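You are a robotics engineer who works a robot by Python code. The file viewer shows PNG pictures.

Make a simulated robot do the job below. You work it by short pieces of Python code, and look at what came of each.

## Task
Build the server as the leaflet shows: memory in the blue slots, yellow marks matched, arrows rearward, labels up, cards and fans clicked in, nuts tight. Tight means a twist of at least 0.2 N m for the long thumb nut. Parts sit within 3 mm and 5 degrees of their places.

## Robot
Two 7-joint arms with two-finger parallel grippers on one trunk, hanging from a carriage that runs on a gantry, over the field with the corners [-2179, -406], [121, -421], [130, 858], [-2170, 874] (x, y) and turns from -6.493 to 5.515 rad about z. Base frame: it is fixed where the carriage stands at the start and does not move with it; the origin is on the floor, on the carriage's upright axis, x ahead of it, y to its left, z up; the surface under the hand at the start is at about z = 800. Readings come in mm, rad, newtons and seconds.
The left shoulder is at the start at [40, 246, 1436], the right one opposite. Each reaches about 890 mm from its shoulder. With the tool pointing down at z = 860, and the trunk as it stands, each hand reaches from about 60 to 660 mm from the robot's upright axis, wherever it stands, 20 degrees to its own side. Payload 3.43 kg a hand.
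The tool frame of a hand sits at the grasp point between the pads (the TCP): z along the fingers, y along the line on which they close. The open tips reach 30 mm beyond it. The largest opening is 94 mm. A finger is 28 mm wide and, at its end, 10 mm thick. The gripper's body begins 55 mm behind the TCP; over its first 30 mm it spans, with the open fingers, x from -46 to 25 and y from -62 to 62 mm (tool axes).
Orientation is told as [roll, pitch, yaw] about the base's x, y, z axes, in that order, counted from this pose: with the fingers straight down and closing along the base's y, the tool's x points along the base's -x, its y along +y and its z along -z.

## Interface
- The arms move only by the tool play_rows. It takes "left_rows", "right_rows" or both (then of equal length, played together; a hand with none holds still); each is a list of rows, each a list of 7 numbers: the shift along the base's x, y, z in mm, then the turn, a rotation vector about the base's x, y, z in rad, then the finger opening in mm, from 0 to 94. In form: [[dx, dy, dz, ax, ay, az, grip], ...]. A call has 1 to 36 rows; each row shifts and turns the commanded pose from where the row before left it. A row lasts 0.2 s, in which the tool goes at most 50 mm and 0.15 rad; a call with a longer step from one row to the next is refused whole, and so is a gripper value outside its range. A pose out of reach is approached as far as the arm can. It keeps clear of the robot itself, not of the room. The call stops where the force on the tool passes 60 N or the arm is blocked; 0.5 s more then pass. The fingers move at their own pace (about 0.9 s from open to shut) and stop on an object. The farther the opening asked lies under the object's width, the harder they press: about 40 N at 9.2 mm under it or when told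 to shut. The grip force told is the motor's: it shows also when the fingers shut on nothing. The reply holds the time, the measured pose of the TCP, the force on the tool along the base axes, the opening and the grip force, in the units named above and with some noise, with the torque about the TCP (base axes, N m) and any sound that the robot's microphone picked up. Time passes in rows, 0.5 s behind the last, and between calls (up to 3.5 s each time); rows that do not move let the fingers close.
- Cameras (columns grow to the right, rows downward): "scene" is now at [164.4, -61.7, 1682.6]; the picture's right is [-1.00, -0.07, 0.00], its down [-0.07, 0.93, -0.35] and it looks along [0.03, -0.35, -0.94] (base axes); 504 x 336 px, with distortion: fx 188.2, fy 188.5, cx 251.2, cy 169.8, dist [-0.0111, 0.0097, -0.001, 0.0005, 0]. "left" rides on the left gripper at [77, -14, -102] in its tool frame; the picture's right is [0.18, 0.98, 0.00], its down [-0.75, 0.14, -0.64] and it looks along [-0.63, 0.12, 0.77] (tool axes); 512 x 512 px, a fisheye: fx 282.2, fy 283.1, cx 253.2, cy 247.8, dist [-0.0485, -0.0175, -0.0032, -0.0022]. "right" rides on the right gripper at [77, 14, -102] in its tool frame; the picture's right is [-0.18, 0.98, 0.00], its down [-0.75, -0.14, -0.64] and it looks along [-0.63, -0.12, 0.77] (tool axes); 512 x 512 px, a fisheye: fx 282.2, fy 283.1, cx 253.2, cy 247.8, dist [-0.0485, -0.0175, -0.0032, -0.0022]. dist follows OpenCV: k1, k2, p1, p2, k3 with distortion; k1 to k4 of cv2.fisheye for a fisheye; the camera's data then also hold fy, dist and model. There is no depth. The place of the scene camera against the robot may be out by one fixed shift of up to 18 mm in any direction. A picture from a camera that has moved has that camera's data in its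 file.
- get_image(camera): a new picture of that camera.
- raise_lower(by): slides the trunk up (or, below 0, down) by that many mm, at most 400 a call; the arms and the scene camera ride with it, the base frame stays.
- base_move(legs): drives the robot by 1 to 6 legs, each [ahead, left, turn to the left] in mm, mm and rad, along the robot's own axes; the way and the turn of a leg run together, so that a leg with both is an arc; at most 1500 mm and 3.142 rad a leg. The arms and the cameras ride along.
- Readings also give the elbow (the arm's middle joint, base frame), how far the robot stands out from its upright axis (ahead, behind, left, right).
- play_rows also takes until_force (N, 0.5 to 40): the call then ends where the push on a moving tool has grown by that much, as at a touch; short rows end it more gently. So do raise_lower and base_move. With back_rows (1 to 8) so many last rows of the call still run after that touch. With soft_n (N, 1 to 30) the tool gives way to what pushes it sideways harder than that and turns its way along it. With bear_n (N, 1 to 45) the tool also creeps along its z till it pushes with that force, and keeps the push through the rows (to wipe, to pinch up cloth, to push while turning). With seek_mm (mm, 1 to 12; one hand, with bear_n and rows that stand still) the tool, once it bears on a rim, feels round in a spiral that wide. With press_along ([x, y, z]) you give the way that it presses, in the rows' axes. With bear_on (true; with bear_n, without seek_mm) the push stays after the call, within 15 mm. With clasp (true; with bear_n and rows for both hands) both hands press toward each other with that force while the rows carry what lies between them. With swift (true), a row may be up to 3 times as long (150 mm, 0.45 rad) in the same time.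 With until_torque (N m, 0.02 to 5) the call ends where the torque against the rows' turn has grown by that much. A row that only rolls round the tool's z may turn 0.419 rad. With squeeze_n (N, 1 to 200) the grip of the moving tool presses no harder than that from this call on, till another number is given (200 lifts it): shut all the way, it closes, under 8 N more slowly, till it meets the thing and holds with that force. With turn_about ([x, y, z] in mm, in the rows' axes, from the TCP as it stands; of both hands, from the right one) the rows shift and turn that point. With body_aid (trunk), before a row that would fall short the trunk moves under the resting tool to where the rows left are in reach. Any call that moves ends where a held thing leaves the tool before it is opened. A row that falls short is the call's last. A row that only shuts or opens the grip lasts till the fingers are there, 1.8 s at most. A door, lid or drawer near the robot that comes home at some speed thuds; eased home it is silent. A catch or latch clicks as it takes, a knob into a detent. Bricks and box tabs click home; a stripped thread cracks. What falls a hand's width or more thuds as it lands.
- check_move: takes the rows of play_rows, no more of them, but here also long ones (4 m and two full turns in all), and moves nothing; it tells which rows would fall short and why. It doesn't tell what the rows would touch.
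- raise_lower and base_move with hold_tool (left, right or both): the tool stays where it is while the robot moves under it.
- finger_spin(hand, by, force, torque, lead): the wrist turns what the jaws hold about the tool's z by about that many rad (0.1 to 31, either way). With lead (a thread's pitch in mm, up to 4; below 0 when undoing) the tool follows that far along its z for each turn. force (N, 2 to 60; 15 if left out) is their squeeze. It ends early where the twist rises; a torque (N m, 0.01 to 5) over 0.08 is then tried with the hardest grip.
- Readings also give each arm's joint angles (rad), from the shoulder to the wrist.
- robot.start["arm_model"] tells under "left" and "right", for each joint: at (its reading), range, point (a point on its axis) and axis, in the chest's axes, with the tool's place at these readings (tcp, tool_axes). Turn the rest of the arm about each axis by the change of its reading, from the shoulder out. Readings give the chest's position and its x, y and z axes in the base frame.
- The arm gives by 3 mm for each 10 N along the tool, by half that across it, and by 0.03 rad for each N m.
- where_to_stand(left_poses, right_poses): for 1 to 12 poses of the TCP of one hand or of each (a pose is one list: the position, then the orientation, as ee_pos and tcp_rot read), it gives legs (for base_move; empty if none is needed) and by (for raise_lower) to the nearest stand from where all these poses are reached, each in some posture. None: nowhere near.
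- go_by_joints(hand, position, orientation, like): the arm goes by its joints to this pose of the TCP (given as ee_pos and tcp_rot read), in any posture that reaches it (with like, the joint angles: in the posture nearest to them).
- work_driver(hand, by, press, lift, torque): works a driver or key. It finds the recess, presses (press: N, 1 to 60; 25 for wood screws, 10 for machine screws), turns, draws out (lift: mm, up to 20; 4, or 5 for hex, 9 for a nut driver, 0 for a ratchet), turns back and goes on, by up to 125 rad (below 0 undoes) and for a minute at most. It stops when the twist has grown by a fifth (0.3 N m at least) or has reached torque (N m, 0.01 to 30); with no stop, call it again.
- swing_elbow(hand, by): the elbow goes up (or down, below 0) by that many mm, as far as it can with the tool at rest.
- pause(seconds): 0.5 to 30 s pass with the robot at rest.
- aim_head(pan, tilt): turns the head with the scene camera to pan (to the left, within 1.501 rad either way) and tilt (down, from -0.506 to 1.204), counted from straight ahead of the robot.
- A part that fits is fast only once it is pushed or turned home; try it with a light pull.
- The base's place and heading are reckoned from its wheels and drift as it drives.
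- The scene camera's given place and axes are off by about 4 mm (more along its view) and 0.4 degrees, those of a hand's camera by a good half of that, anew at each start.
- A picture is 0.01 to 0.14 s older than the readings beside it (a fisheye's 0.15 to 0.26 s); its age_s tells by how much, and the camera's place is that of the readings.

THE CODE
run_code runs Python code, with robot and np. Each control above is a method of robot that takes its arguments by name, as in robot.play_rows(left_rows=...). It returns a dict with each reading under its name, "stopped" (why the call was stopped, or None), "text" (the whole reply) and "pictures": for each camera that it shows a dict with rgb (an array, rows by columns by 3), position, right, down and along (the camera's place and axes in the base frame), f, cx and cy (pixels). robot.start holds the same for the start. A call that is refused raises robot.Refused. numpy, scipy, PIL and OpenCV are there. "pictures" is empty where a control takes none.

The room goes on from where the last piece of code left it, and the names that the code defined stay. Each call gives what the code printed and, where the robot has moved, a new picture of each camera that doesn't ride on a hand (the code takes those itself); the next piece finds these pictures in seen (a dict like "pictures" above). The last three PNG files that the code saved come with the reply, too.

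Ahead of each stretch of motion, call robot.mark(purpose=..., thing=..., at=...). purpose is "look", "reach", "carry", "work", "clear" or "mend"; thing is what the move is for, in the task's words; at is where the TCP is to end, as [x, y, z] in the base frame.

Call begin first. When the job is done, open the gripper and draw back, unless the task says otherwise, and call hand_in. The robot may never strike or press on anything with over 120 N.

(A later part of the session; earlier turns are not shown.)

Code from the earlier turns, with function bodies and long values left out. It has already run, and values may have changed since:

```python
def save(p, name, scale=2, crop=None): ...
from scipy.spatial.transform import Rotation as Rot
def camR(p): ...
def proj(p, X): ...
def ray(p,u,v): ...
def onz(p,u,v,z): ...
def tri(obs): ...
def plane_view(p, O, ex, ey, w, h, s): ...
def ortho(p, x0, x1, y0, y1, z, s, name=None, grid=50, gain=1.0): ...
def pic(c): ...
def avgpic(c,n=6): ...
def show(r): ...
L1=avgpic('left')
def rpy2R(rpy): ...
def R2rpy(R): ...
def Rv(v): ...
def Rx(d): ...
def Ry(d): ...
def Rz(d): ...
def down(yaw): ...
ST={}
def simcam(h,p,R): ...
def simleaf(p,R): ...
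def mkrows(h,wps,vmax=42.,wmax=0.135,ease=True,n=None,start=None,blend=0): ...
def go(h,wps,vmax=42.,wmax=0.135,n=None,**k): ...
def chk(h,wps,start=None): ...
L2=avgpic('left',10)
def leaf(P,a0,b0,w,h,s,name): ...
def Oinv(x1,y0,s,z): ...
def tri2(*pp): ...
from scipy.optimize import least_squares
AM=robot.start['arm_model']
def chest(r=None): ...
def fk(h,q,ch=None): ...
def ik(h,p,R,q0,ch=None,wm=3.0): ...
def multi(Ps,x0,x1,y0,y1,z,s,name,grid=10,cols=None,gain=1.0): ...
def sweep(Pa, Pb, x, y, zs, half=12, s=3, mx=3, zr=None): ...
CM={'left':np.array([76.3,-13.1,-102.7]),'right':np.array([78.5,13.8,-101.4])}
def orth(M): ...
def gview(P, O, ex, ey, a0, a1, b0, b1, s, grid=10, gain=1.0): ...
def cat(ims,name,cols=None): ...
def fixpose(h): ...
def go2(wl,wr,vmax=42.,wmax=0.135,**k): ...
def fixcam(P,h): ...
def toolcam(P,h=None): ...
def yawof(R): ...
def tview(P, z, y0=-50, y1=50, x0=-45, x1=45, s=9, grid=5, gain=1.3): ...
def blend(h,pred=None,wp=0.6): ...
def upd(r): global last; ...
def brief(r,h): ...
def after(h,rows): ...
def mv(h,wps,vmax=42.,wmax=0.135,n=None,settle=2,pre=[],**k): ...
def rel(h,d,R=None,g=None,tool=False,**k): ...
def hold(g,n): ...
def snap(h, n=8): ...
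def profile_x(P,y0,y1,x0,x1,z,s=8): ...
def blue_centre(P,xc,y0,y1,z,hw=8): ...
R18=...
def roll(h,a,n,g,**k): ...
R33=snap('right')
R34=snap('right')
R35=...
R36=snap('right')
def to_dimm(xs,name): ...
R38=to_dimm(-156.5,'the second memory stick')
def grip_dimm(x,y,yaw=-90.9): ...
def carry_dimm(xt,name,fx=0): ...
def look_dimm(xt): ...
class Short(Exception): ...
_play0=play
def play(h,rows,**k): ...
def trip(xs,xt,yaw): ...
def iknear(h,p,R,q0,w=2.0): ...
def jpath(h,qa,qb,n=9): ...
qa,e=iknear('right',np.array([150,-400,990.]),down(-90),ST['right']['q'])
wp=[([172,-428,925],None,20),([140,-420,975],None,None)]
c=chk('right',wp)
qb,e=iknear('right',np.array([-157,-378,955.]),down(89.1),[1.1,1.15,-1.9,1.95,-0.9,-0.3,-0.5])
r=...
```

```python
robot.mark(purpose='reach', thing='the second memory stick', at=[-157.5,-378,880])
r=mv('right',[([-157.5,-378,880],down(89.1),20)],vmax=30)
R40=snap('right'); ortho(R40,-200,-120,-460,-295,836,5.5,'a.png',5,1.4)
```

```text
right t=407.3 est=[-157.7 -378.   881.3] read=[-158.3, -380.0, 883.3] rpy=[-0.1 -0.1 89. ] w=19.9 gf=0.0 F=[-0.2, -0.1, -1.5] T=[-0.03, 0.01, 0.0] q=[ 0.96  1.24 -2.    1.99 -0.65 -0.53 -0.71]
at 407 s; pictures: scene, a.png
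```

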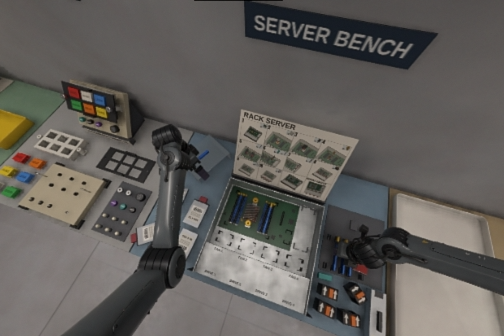

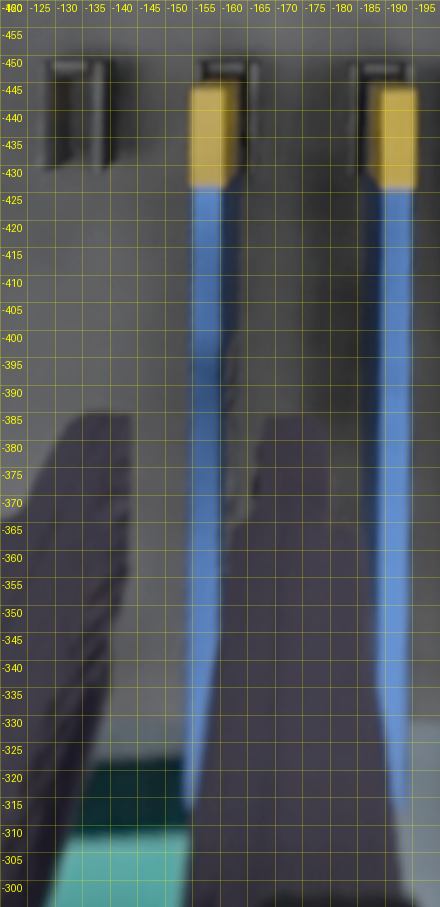

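```python
def grip_dimm(x,y,yaw=89.2):
    mv('right',[([x,y,868],down(yaw),18),([x,y,851],None,18)],vmax=12,settle=1)
    r=play('right',hold(0,4))
    if not 4<ST['right']['w']<7: raise Short('no stick in the fingers')
    return r
def carry_dimm(xt,name,fx=0):
    robot.mark(purpose='carry', thing=name, at=[xt,-430.5,888])
    p0=ST['right']['p'].copy(); dx=float(np.clip(fx*0.15,-1.5,1.5))
    pre=[[dx,0,2,0,0,0,0],[0,0,8,0,0,0,0],[0,0,14,0,0,0,0]]
    wp=[(p0+[0,0,55],None,None),([max(p0[0]+30,-135),-395,952],None,None),([xt-28,-428,952],None,None),([xt,-430.5,922],down(89.3),None),([xt,-430.5,888],None,None)]
    c=chk('right',wp)
    if 'every row' not in c['text']: raise Short('plan')
    mv('right',wp,pre=pre); return look_dimm(xt)
def look_dimm(xt):
    P=snap('right'); Q=snap('left')
    a=ortho(P,xt-35,xt+35,-510,-405,816,8,None,5,1.5); b=tview(P,15,-20,20,-80,10,9,5,1.5); c=ortho(Q,xt-45,xt+25,-515,-345,ST['right']['p'][2]-45,5.3,None,5,1.8)
    cat([a,b,c],'a.png'); return P,Q
r=grip_dimm(-157.3,-377.7)
R41=carry_dimm(175,'the second memory stick',r['right_wrist_force'][0])
```

```text
right t=408.7 est=[-157.1 -377.9  850.3] read=[-157.2, -379.4, 849.7] rpy=[-0.   0.  89.3] w=17.9 gf=0.1 F=[-0.4, -0.7, -0.1] T=[-0.02, 0.01, 0.0] q=[ 0.94  1.16 -2.06  1.89 -0.56 -0.51 -0.74]
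right t=410.1 est=[-157.6 -377.7  850.3] read=[-157.8, -379.7, 850.2] rpy=[ 0.1 -0.  89.4] w=4.6 gf=39.8 F=[-1.9, 0.6, -0.1] T=[0.02, 0.09, 0.08] q=[ 0.95  1.16 -2.06  1.89 -0.56 -0.51 -0.74]
every row is in reach
right t=413.6 est=[ 175.  -430.9  887.2] read=[174.8, -433.2, 885.7] rpy=[-0.   0.2 89.3] w=4.6 gf=40.2 F=[0.4, -0.1, -0.2] T=[0.01, 0.02, 0.01] q=[ 1.09  0.29 -1.84  1.48 -1.11 -0.43 -0.09]
at 414 s; pictures: scene, a.png
```

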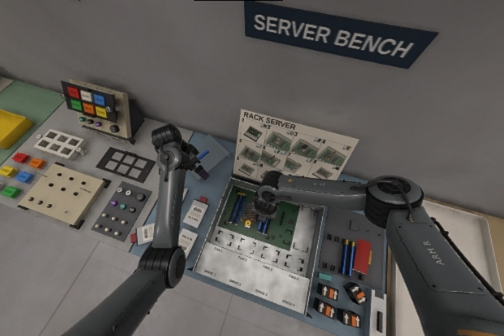

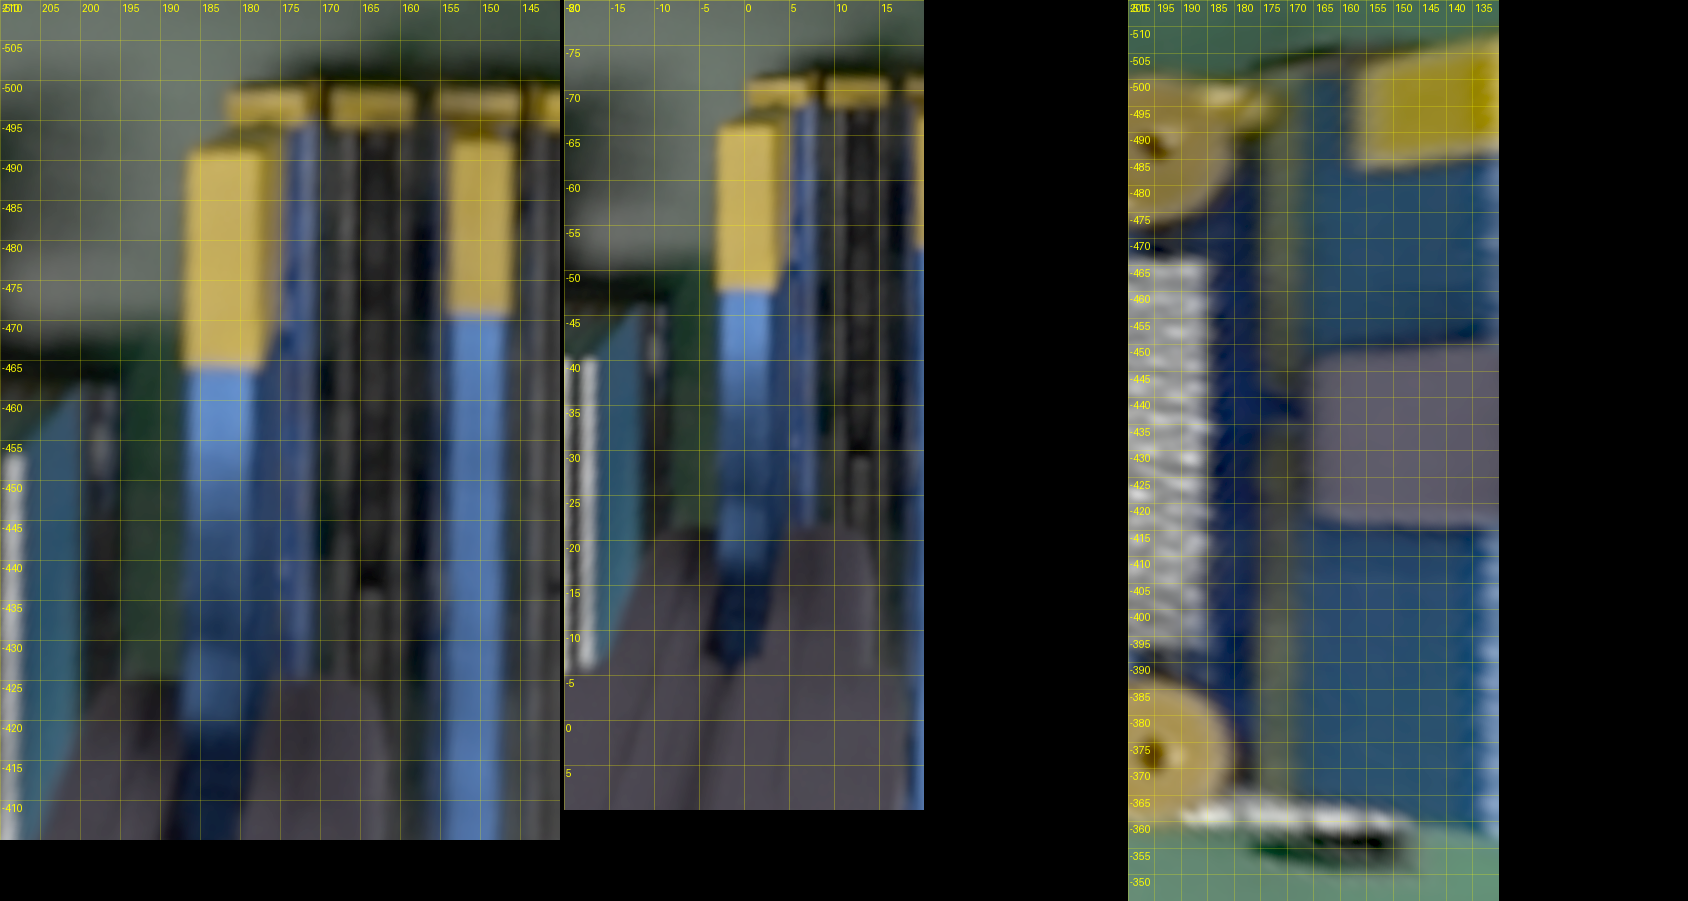

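```python
def lower_dimm(dx,dy,xt):
    r=play('right',[[dx*.6,dy*.6,-1,0,0,0,0],[dx*.4,dy*.4,-3,0,0,0,0]]+[[0,0,-4,0,0,0,0]]*4+[[0,0,-2,0,0,0,0]]*5,until_force=6)
    return r
def press_dimm(name):
    robot.mark(purpose='work', thing=name, at=list(ST['right']['p']-[0,0,6]))
    r=play('right',[[0,0,-1.2,0,0,0,0]]*15,until_force=22)
    if 'snap' in r['text'] or 'click' in r['text']:
        r=play('right',[[0,0,1.0,0,0,0,0]]*2+hold(0,2)); print('pull',r['right_mean force'])
    return r
r=lower_dimm(0.8,2.2,175)
if ST['right']['p'][2]<865.5: r=press_dimm('the second memory stick')
R42=look_dimm(175)
```

```text
right t=416.3 est=[ 176.7 -428.7  862.9] read=[176.2, -430.3, 862.6] rpy=[-0.   0.2 89.3] w=4.6 gf=40.5 F=[1.0, -0.3, -2.8] T=[0.11, -0.03, 0.02] q=[ 1.06  0.26 -1.88  1.42 -1.04 -0.42 -0.13]
   >> stopped in row 11 (right hand): the force on the tool changed by as much as was asked; the commanded pose now lies on the row's line, as far along as the tool got
right t=419.4 est=[ 176.3 -429.4  857.1] read=[176.4, -431.4, 857.7] rpy=[ 0.4 -0.  89.6] w=4.6 gf=40.4 F=[-1.6, -0.5, 0.5] T=[0.03, 0.09, 0.0] q=[ 1.05  0.25 -1.89  1.39 -1.04 -0.42 -0.14]
   >> heard: snap | stopped in row 13 (right hand): the force on the tool changed by as much as was asked; the commanded pose now lies on the row's line, as far along as the tool got
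right t=420.2 est=[ 176.3 -429.3  858.3] read=[176.3, -431.4, 857.7] rpy=[ 0.4  0.  89.6] w=4.6 gf=40.1 F=[-1.3, -2.5, -6.9] T=[0.03, 0.06, 0.03] q=[ 1.05  0.25 -1.89  1.39 -1.04 -0.42 -0.14]
pull [-0.95, -1.64, -7.06]
at 420 s; pictures: scene, a.png
```

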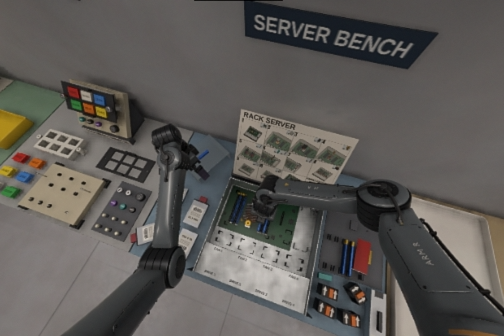

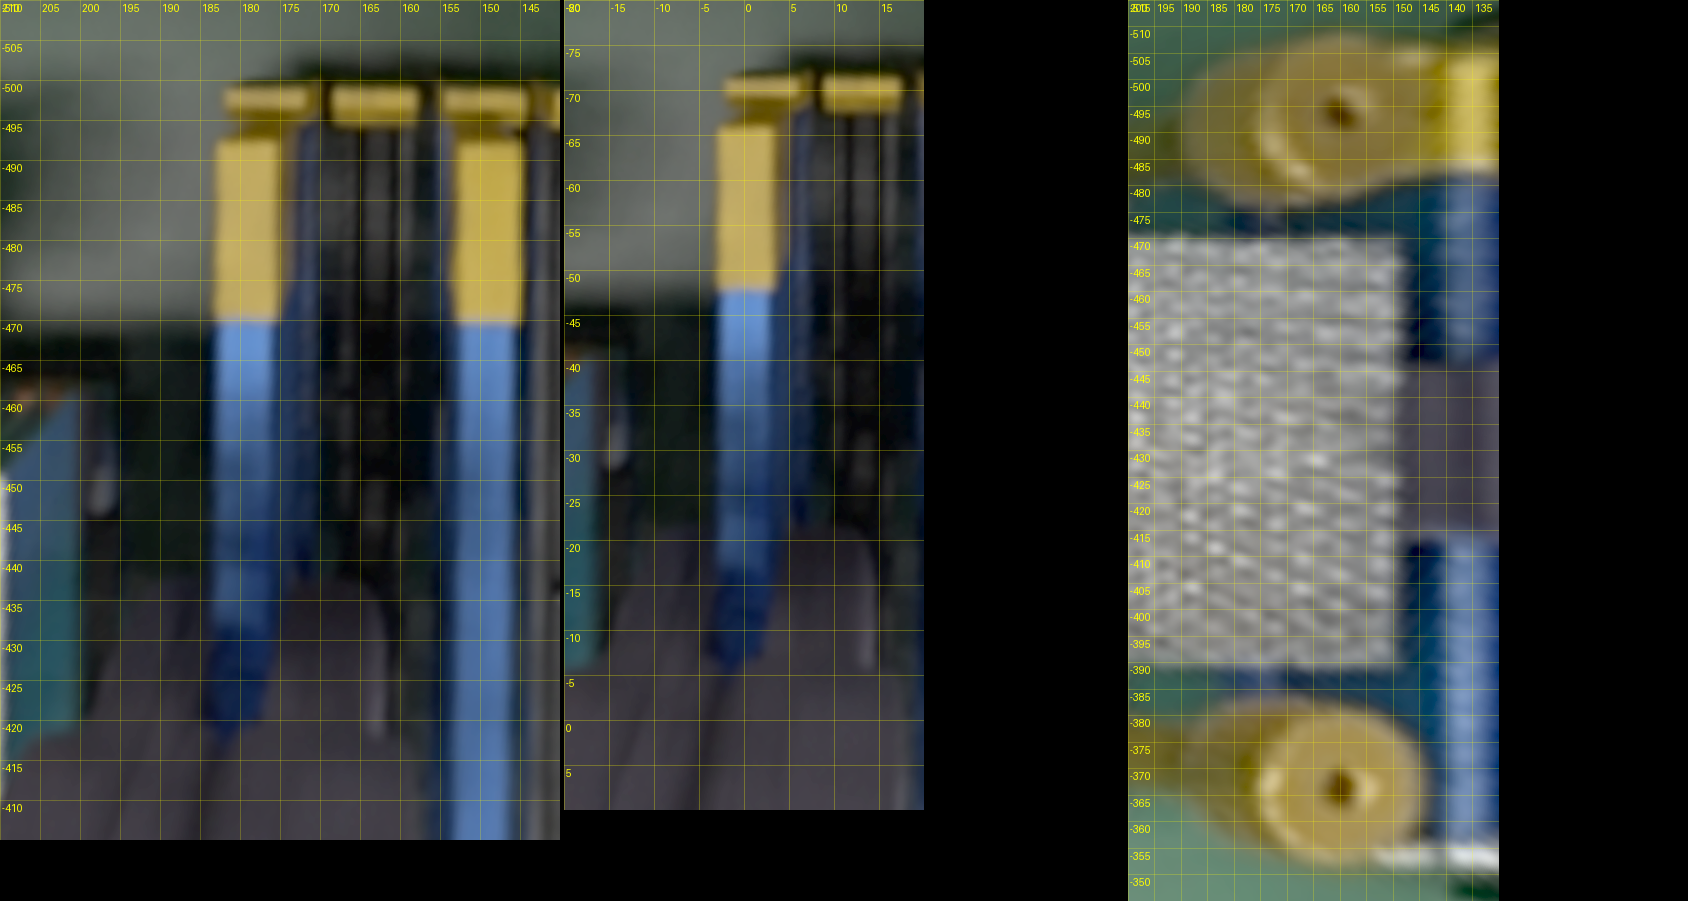

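```python
def to_dimm(xs,name):
    p0=ST['right']['p'].copy()
    wp=[(p0+[0,0,32],None,11),([p0[0]-22,-425,938],None,20),([xs+50,-385,938],None,None),([xs,-378,905],None,None),([xs,-378,880],down(89.2),None)]
    c=chk('right',wp)
    if 'every row' not in c['text']: raise Short('plan')
    robot.mark(purpose='reach', thing=name, at=[xs,-378,880])
    mv('right',wp,pre=[[0,0,-1.5,0,0,0,11]]+hold(11,2))
    P=snap('right'); ortho(P,xs-40,xs+40,-460,-295,836,5.5,'a.png',5,1.4); return P
R43=to_dimm(-191,'the third memory stick')
```

```text
every row is in reach
right t=424.1 est=[-190.3 -376.9  880.1] read=[-188.5, -377.5, 879.8] rpy=[-0.6  0.1 88.7] w=19.5 gf=0.0 F=[-0.2, 0.1, -0.3] T=[-0.01, 0.01, -0.01] q=[ 1.    1.31 -2.08  1.98 -0.57 -0.48 -0.8 ]
at 424 s; pictures: scene, a.png
```

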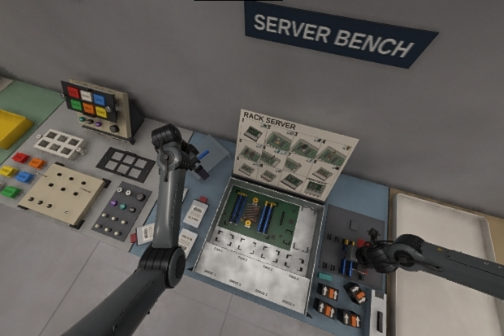

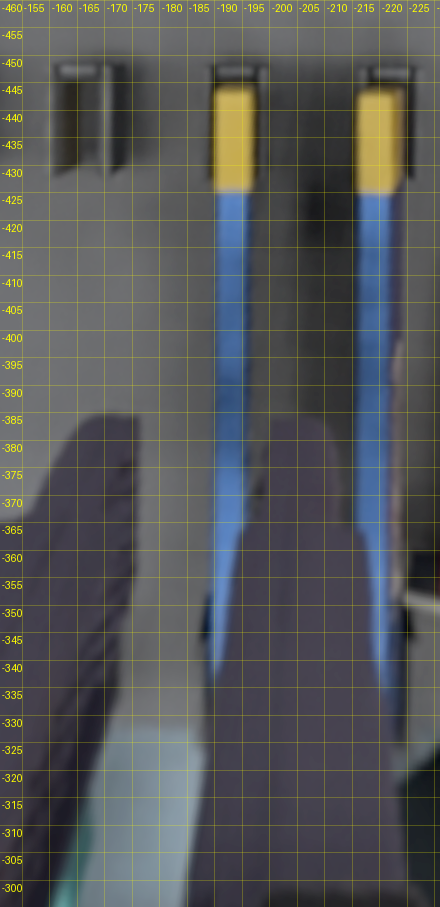

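```python
r=grip_dimm(-192.2,-377.4)
R44=carry_dimm(275.5,'the third memory stick',r['right_wrist_force'][0])
```

```text
right t=425.4 est=[-192.5 -376.9  851.3] read=[-192.8, -378.0, 851.3] rpy=[ 0.1 -0.1 89.2] w=17.5 gf=0.0 F=[0.6, 0.6, 0.0] T=[0.03, 0.02, -0.05] q=[ 0.95  1.24 -2.09  1.88 -0.51 -0.47 -0.82]
right t=426.8 est=[-192.4 -377.1  851.2] read=[-192.3, -379.3, 850.9] rpy=[-0.  -0.2 89.3] w=4.7 gf=39.9 F=[2.4, -0.3, 0.9] T=[0.04, -0.12, 0.11] q=[ 0.95  1.24 -2.09  1.88 -0.51 -0.46 -0.82]
every row is in reach
right t=431.0 est=[ 275.4 -430.4  887.7] read=[275.6, -431.9, 886.9] rpy=[ 0.1  0.1 89.2] w=4.7 gf=40.1 F=[-0.4, -1.1, -0.1] T=[-0.01, -0.03, 0.01] q=[ 1.09 -0.02 -1.84  1.13 -1.14 -0.33 -0.1 ]
at 431 s; pictures: scene, a.png
```

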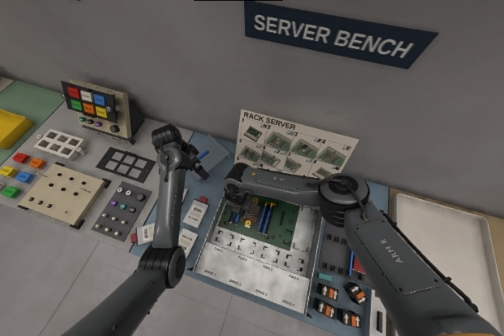

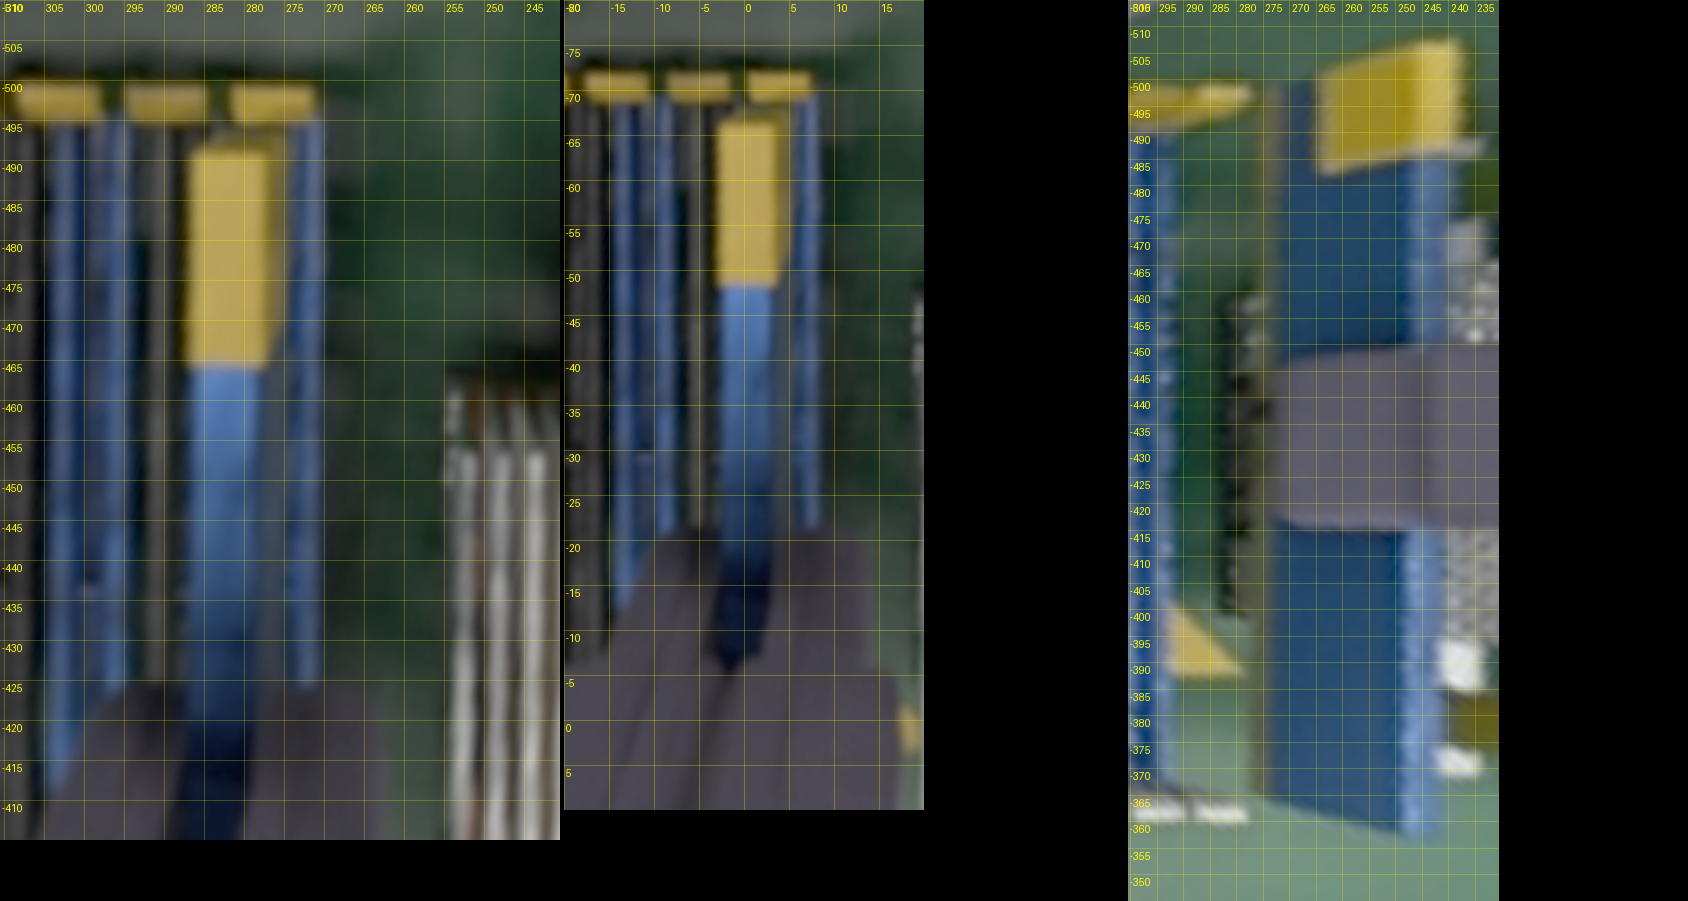

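```python
r=lower_dimm(0.2,1.4,275)
if ST['right']['p'][2]<866: r=press_dimm('the third memory stick')
R45=look_dimm(275)
```

```text
right t=433.6 est=[ 275.8 -428.7  865.3] read=[276.0, -430.2, 865.6] rpy=[ 0.2  0.1 89.1] w=4.7 gf=39.7 F=[0.0, -0.1, -0.9] T=[-0.04, -0.03, -0.03] q=[ 1.06 -0.04 -1.86  1.05 -1.09 -0.32 -0.15]
   >> stopped in row 10 (right hand): the force on the tool changed by as much as was asked; the commanded pose now lies on the row's line, as far along as the tool got
right t=436.9 est=[ 275.6 -429.6  858.5] read=[276.3, -430.7, 858.5] rpy=[ 0.3 -0.3 89.3] w=4.7 gf=40.0 F=[-0.2, 0.3, -0.2] T=[0.03, 0.02, 0.0] q=[ 1.04 -0.05 -1.87  1.02 -1.08 -0.31 -0.17]
   >> heard: snap | stopped in row 14 (right hand): the force on the tool changed by as much as was asked; the commanded pose now lies on the row's line, as far along as the tool got
right t=437.7 est=[ 275.7 -429.5  859.5] read=[276.2, -430.6, 858.6] rpy=[ 0.2 -0.2 89.3] w=4.7 gf=40.4 F=[1.1, -1.7, -4.4] T=[0.24, -0.01, 0.01] q=[ 1.04 -0.05 -1.87  1.03 -1.08 -0.31 -0.17]
pull [0.6, -1.99, -3.74]
at 438 s; pictures: scene, a.png
```

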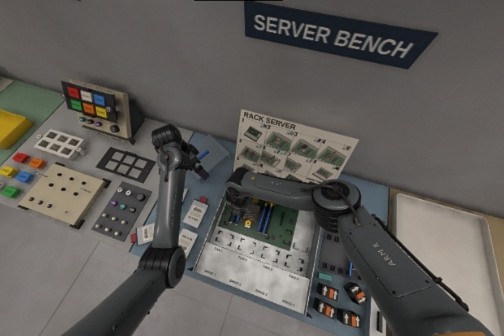

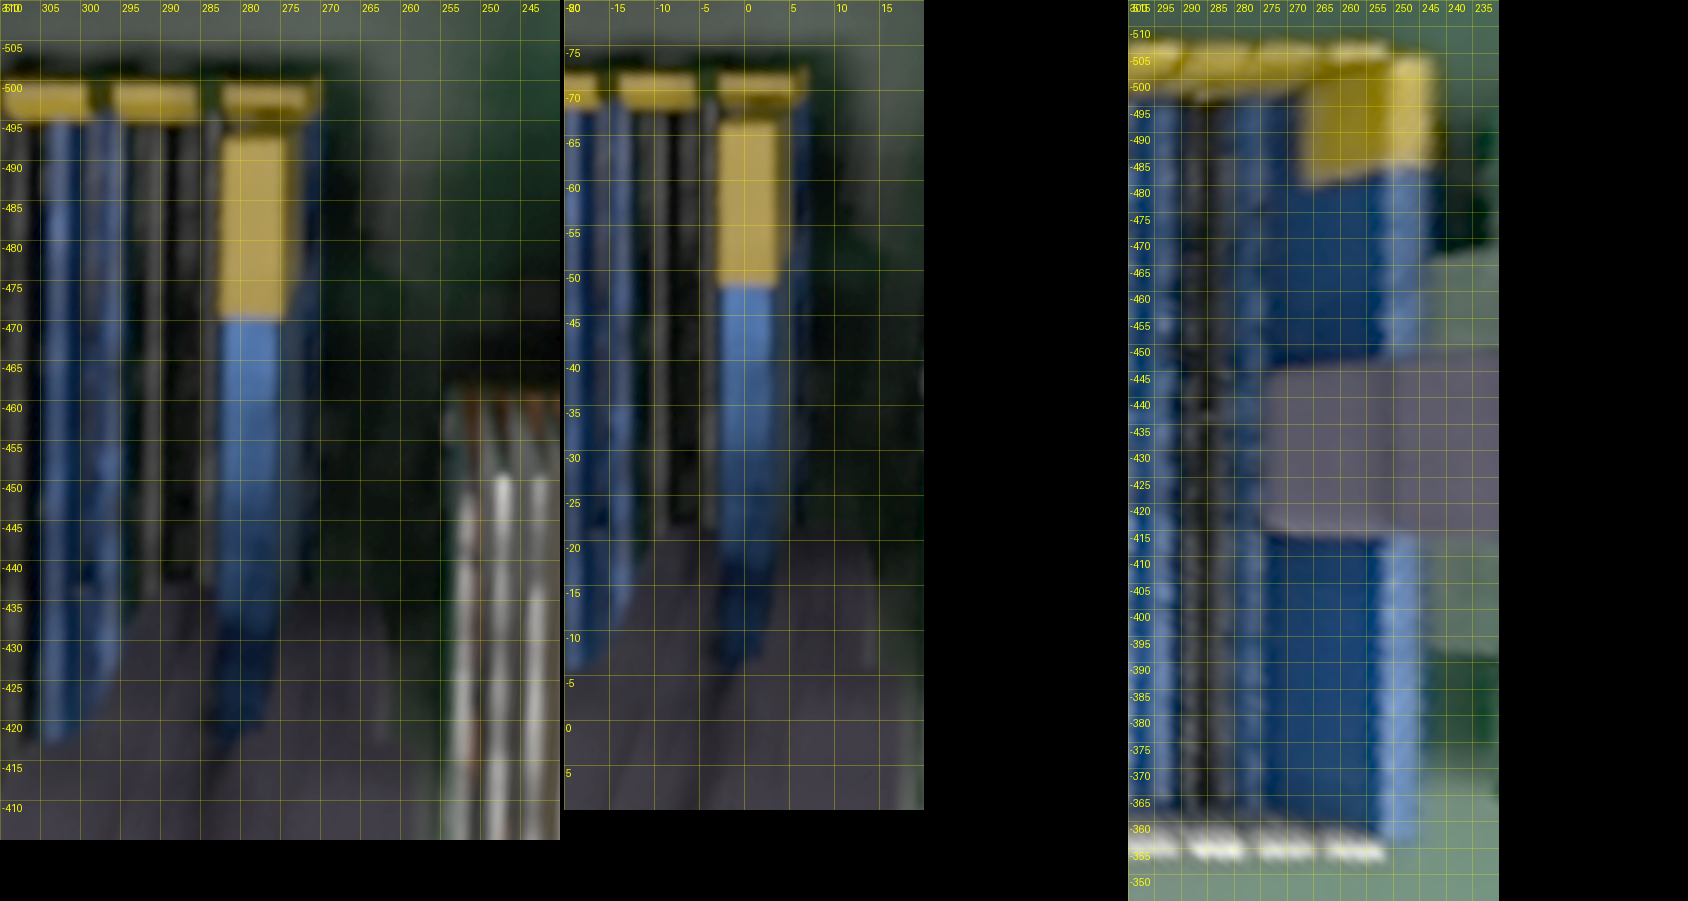

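```python
R46=to_dimm(-220,'the fourth memory stick'); save(R46,'r.png',2)
multi([R46,R43],-320,-200,-485,-300,818,5,'b.png',10,gain=1.4)
```

```text
every row is in reach
right t=442.2 est=[-220.4 -378.4  879.9] read=[-220.5, -380.9, 879.6] rpy=[ 0.   0.1 89.2] w=19.7 gf=0.0 F=[-0.3, 0.5, 0.1] T=[0.02, 0.01, 0.0] q=[ 0.94  1.37 -2.02  1.95 -0.55 -0.44 -0.89]
at 442 s; pictures: scene, a.png, r.png, b.png
```

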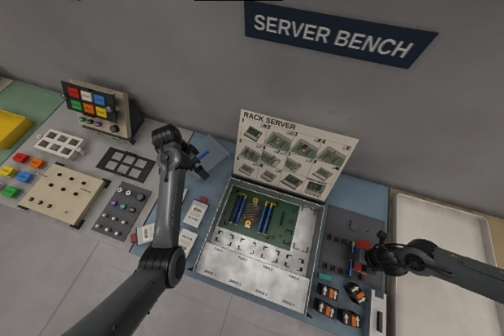

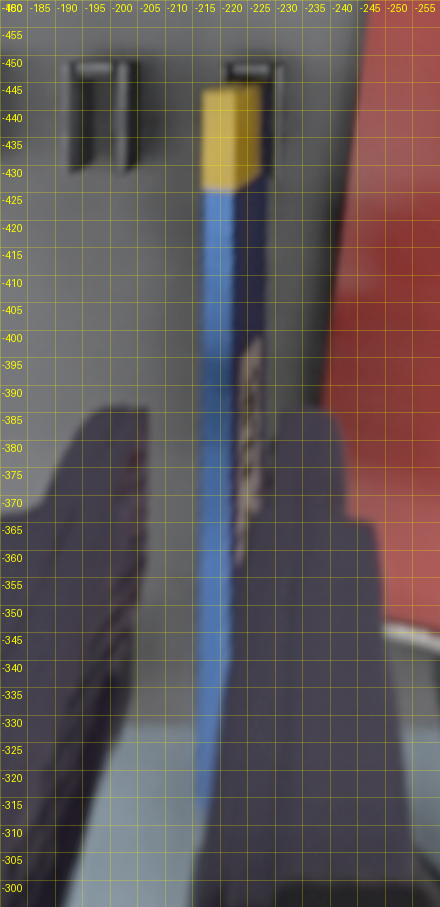

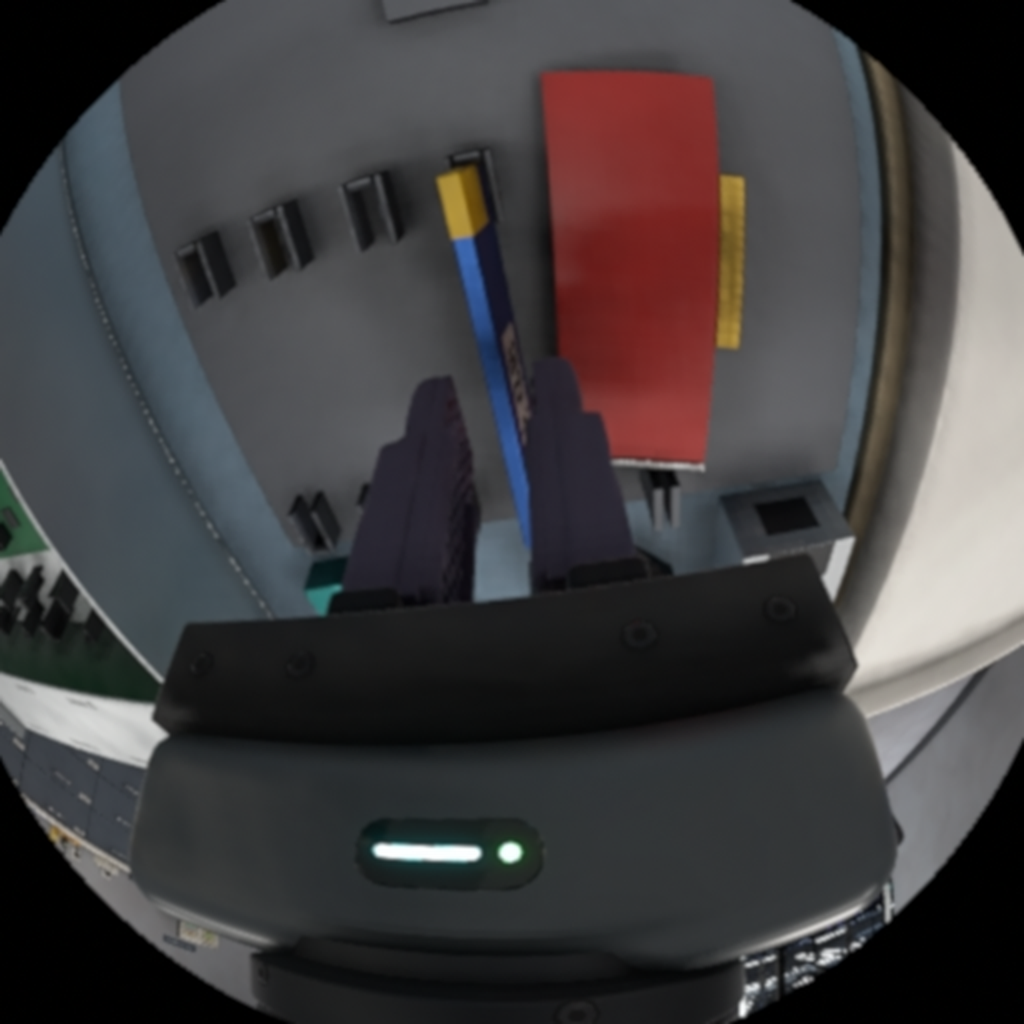

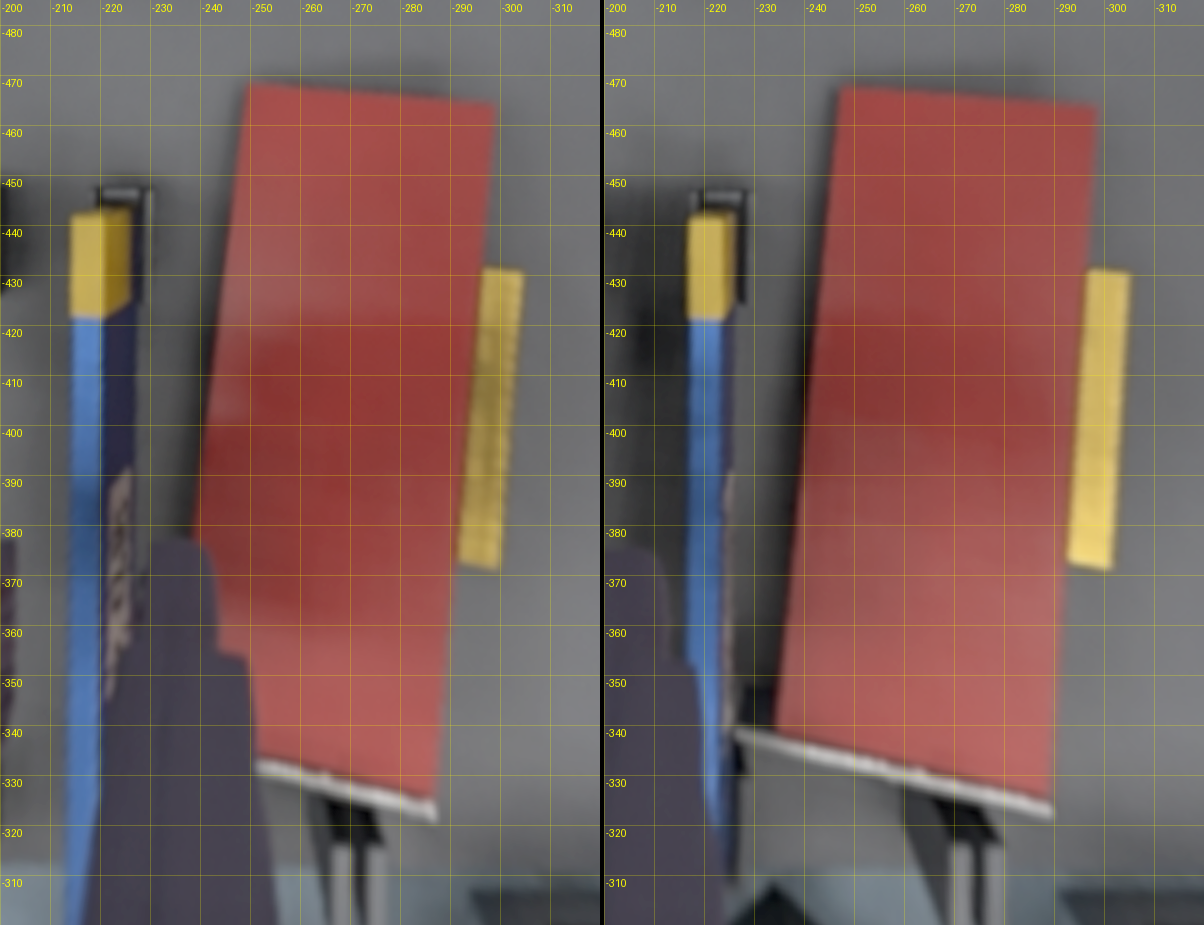

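```python
mv('right',[([-220.3,-377.4,868],down(89.2),16),([-220.3,-377.4,854],None,16)],vmax=12,settle=1)
r=play('right',hold(0,4))
if not 4<ST['right']['w']<7: raise Short('no stick')
R47=carry_dimm(299.5,'the fourth memory stick',r['right_wrist_force'][0])
```

```text
right t=443.3 est=[-219.9 -377.1  854. ] read=[-219.1, -377.2, 853.8] rpy=[-0.1  0.1 89.3] w=15.9 gf=0.1 F=[-0.4, -0.1, 0.4] T=[-0.02, -0.02, -0.02] q=[ 0.93  1.3  -2.08  1.87 -0.47 -0.43 -0.9 ]
right t=444.7 est=[-221.1 -377.   854.1] read=[-222.2, -378.2, 853.8] rpy=[ 0.2  0.1 89.4] w=4.7 gf=39.8 F=[-2.8, -0.2, 0.1] T=[0.01, 0.15, 0.12] q=[ 0.93  1.3  -2.08  1.87 -0.48 -0.43 -0.9 ]
every row is in reach
right t=449.1 est=[ 300.  -430.6  888.8] read=[301.9, -432.0, 889.7] rpy=[-0.   0.1 89.3] w=4.6 gf=39.6 F=[0.6, 0.6, -0.8] T=[-0.03, 0.0, 0.0] q=[ 1.12 -0.11 -1.9   1.04 -1.11 -0.25 -0.09]
at 449 s; pictures: scene, a.png
```

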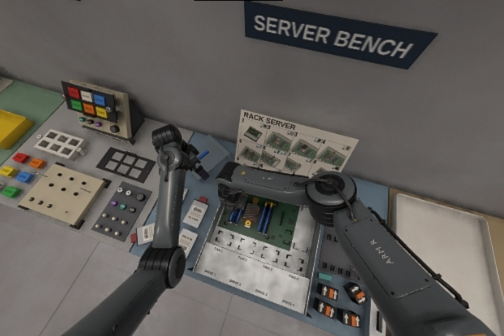

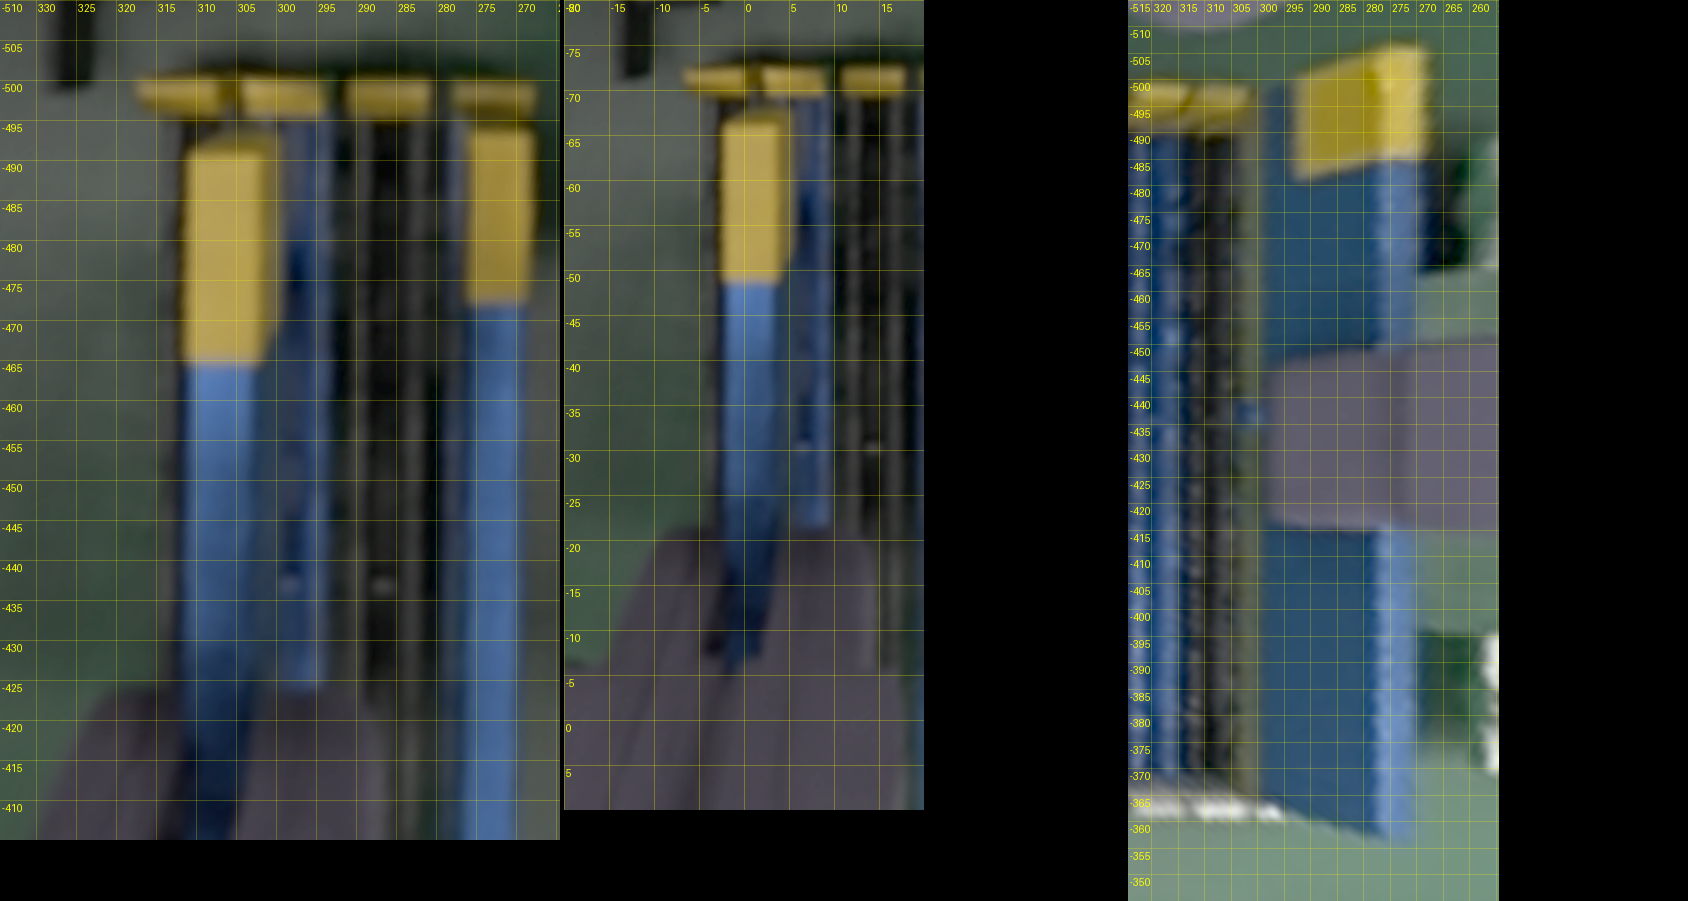

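```python
r=lower_dimm(-1.2,0.7,299)
if ST['right']['p'][2]<869: r=press_dimm('the fourth memory stick')
R48=look_dimm(299)
```

```text
right t=451.5 est=[ 299.6 -430.3  866. ] read=[299.6, -430.9, 866.0] rpy=[-0.2  0.2 89.4] w=4.6 gf=40.2 F=[-0.2, 0.5, -2.1] T=[-0.07, -0.02, 0.03] q=[ 1.08 -0.13 -1.92  0.96 -1.06 -0.24 -0.13]
   >> stopped in row 10 (right hand): the force on the tool changed by as much as was asked; the commanded pose now lies on the row's line, as far along as the tool got
right t=454.5 est=[ 299.8 -429.4  860.9] read=[299.9, -431.7, 861.3] rpy=[ 0.3  0.2 89.3] w=4.6 gf=40.6 F=[0.2, 0.6, 0.1] T=[0.0, 0.02, 0.07] q=[ 1.07 -0.15 -1.93  0.92 -1.06 -0.24 -0.15]
   >> heard: snap | stopped in row 12 (right hand): the force on the tool changed by as much as was asked; the commanded pose now lies on the row's line, as far along as the tool got
right t=455.3 est=[ 299.7 -429.6  862.3] read=[299.5, -431.7, 861.3] rpy=[-0.   0.2 89.3] w=4.6 gf=40.3 F=[0.8, -1.1, -6.9] T=[-0.06, -0.05, 0.03] q=[ 1.07 -0.14 -1.93  0.94 -1.05 -0.24 -0.15]
pull [1.15, -0.77, -7.05]
at 455 s; pictures: scene, a.png
```

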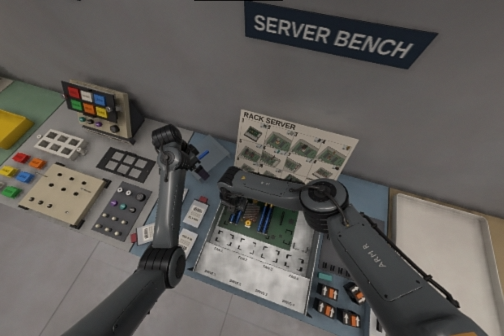

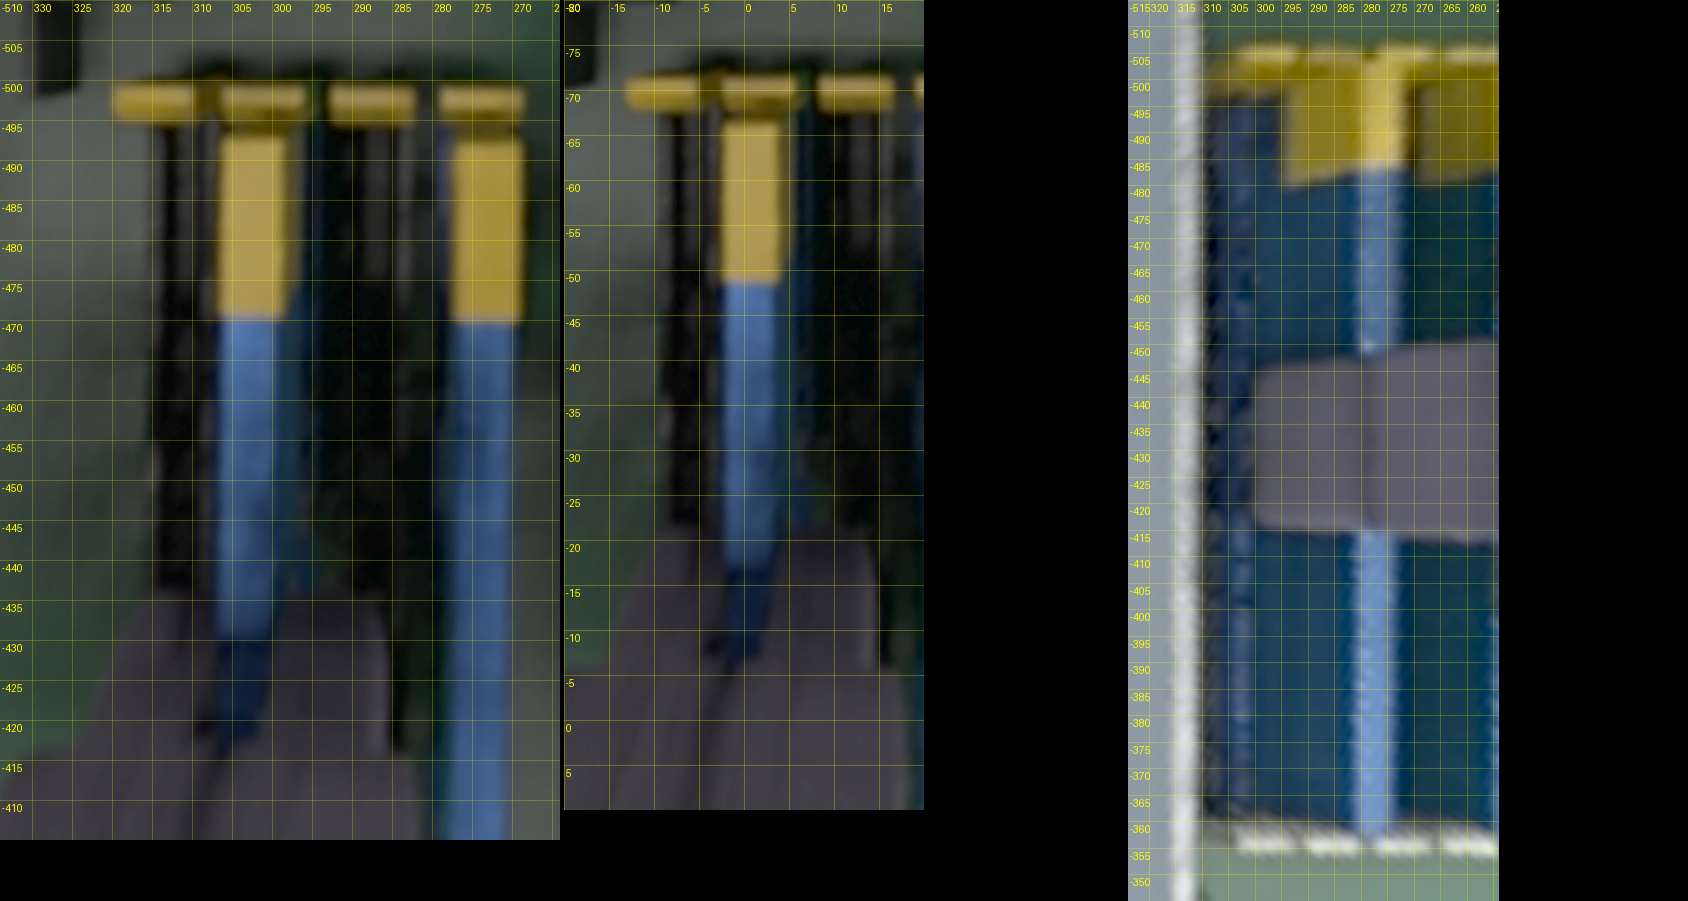

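```python
for z in (815,820,825):
    pass
multi([R33,R34,R38,R18],-180,-90,-320,-250,820,4.4,'a.png',10,gain=1.4)
multi([R35,R36,R33,L1],20,120,-510,-330,812,3.9,'b.png',10,gain=1.5)
leaf(L2,165,108,62,24,20,'c.png')
```

```text
at 455 s; pictures: a.png, b.png, c.png
```

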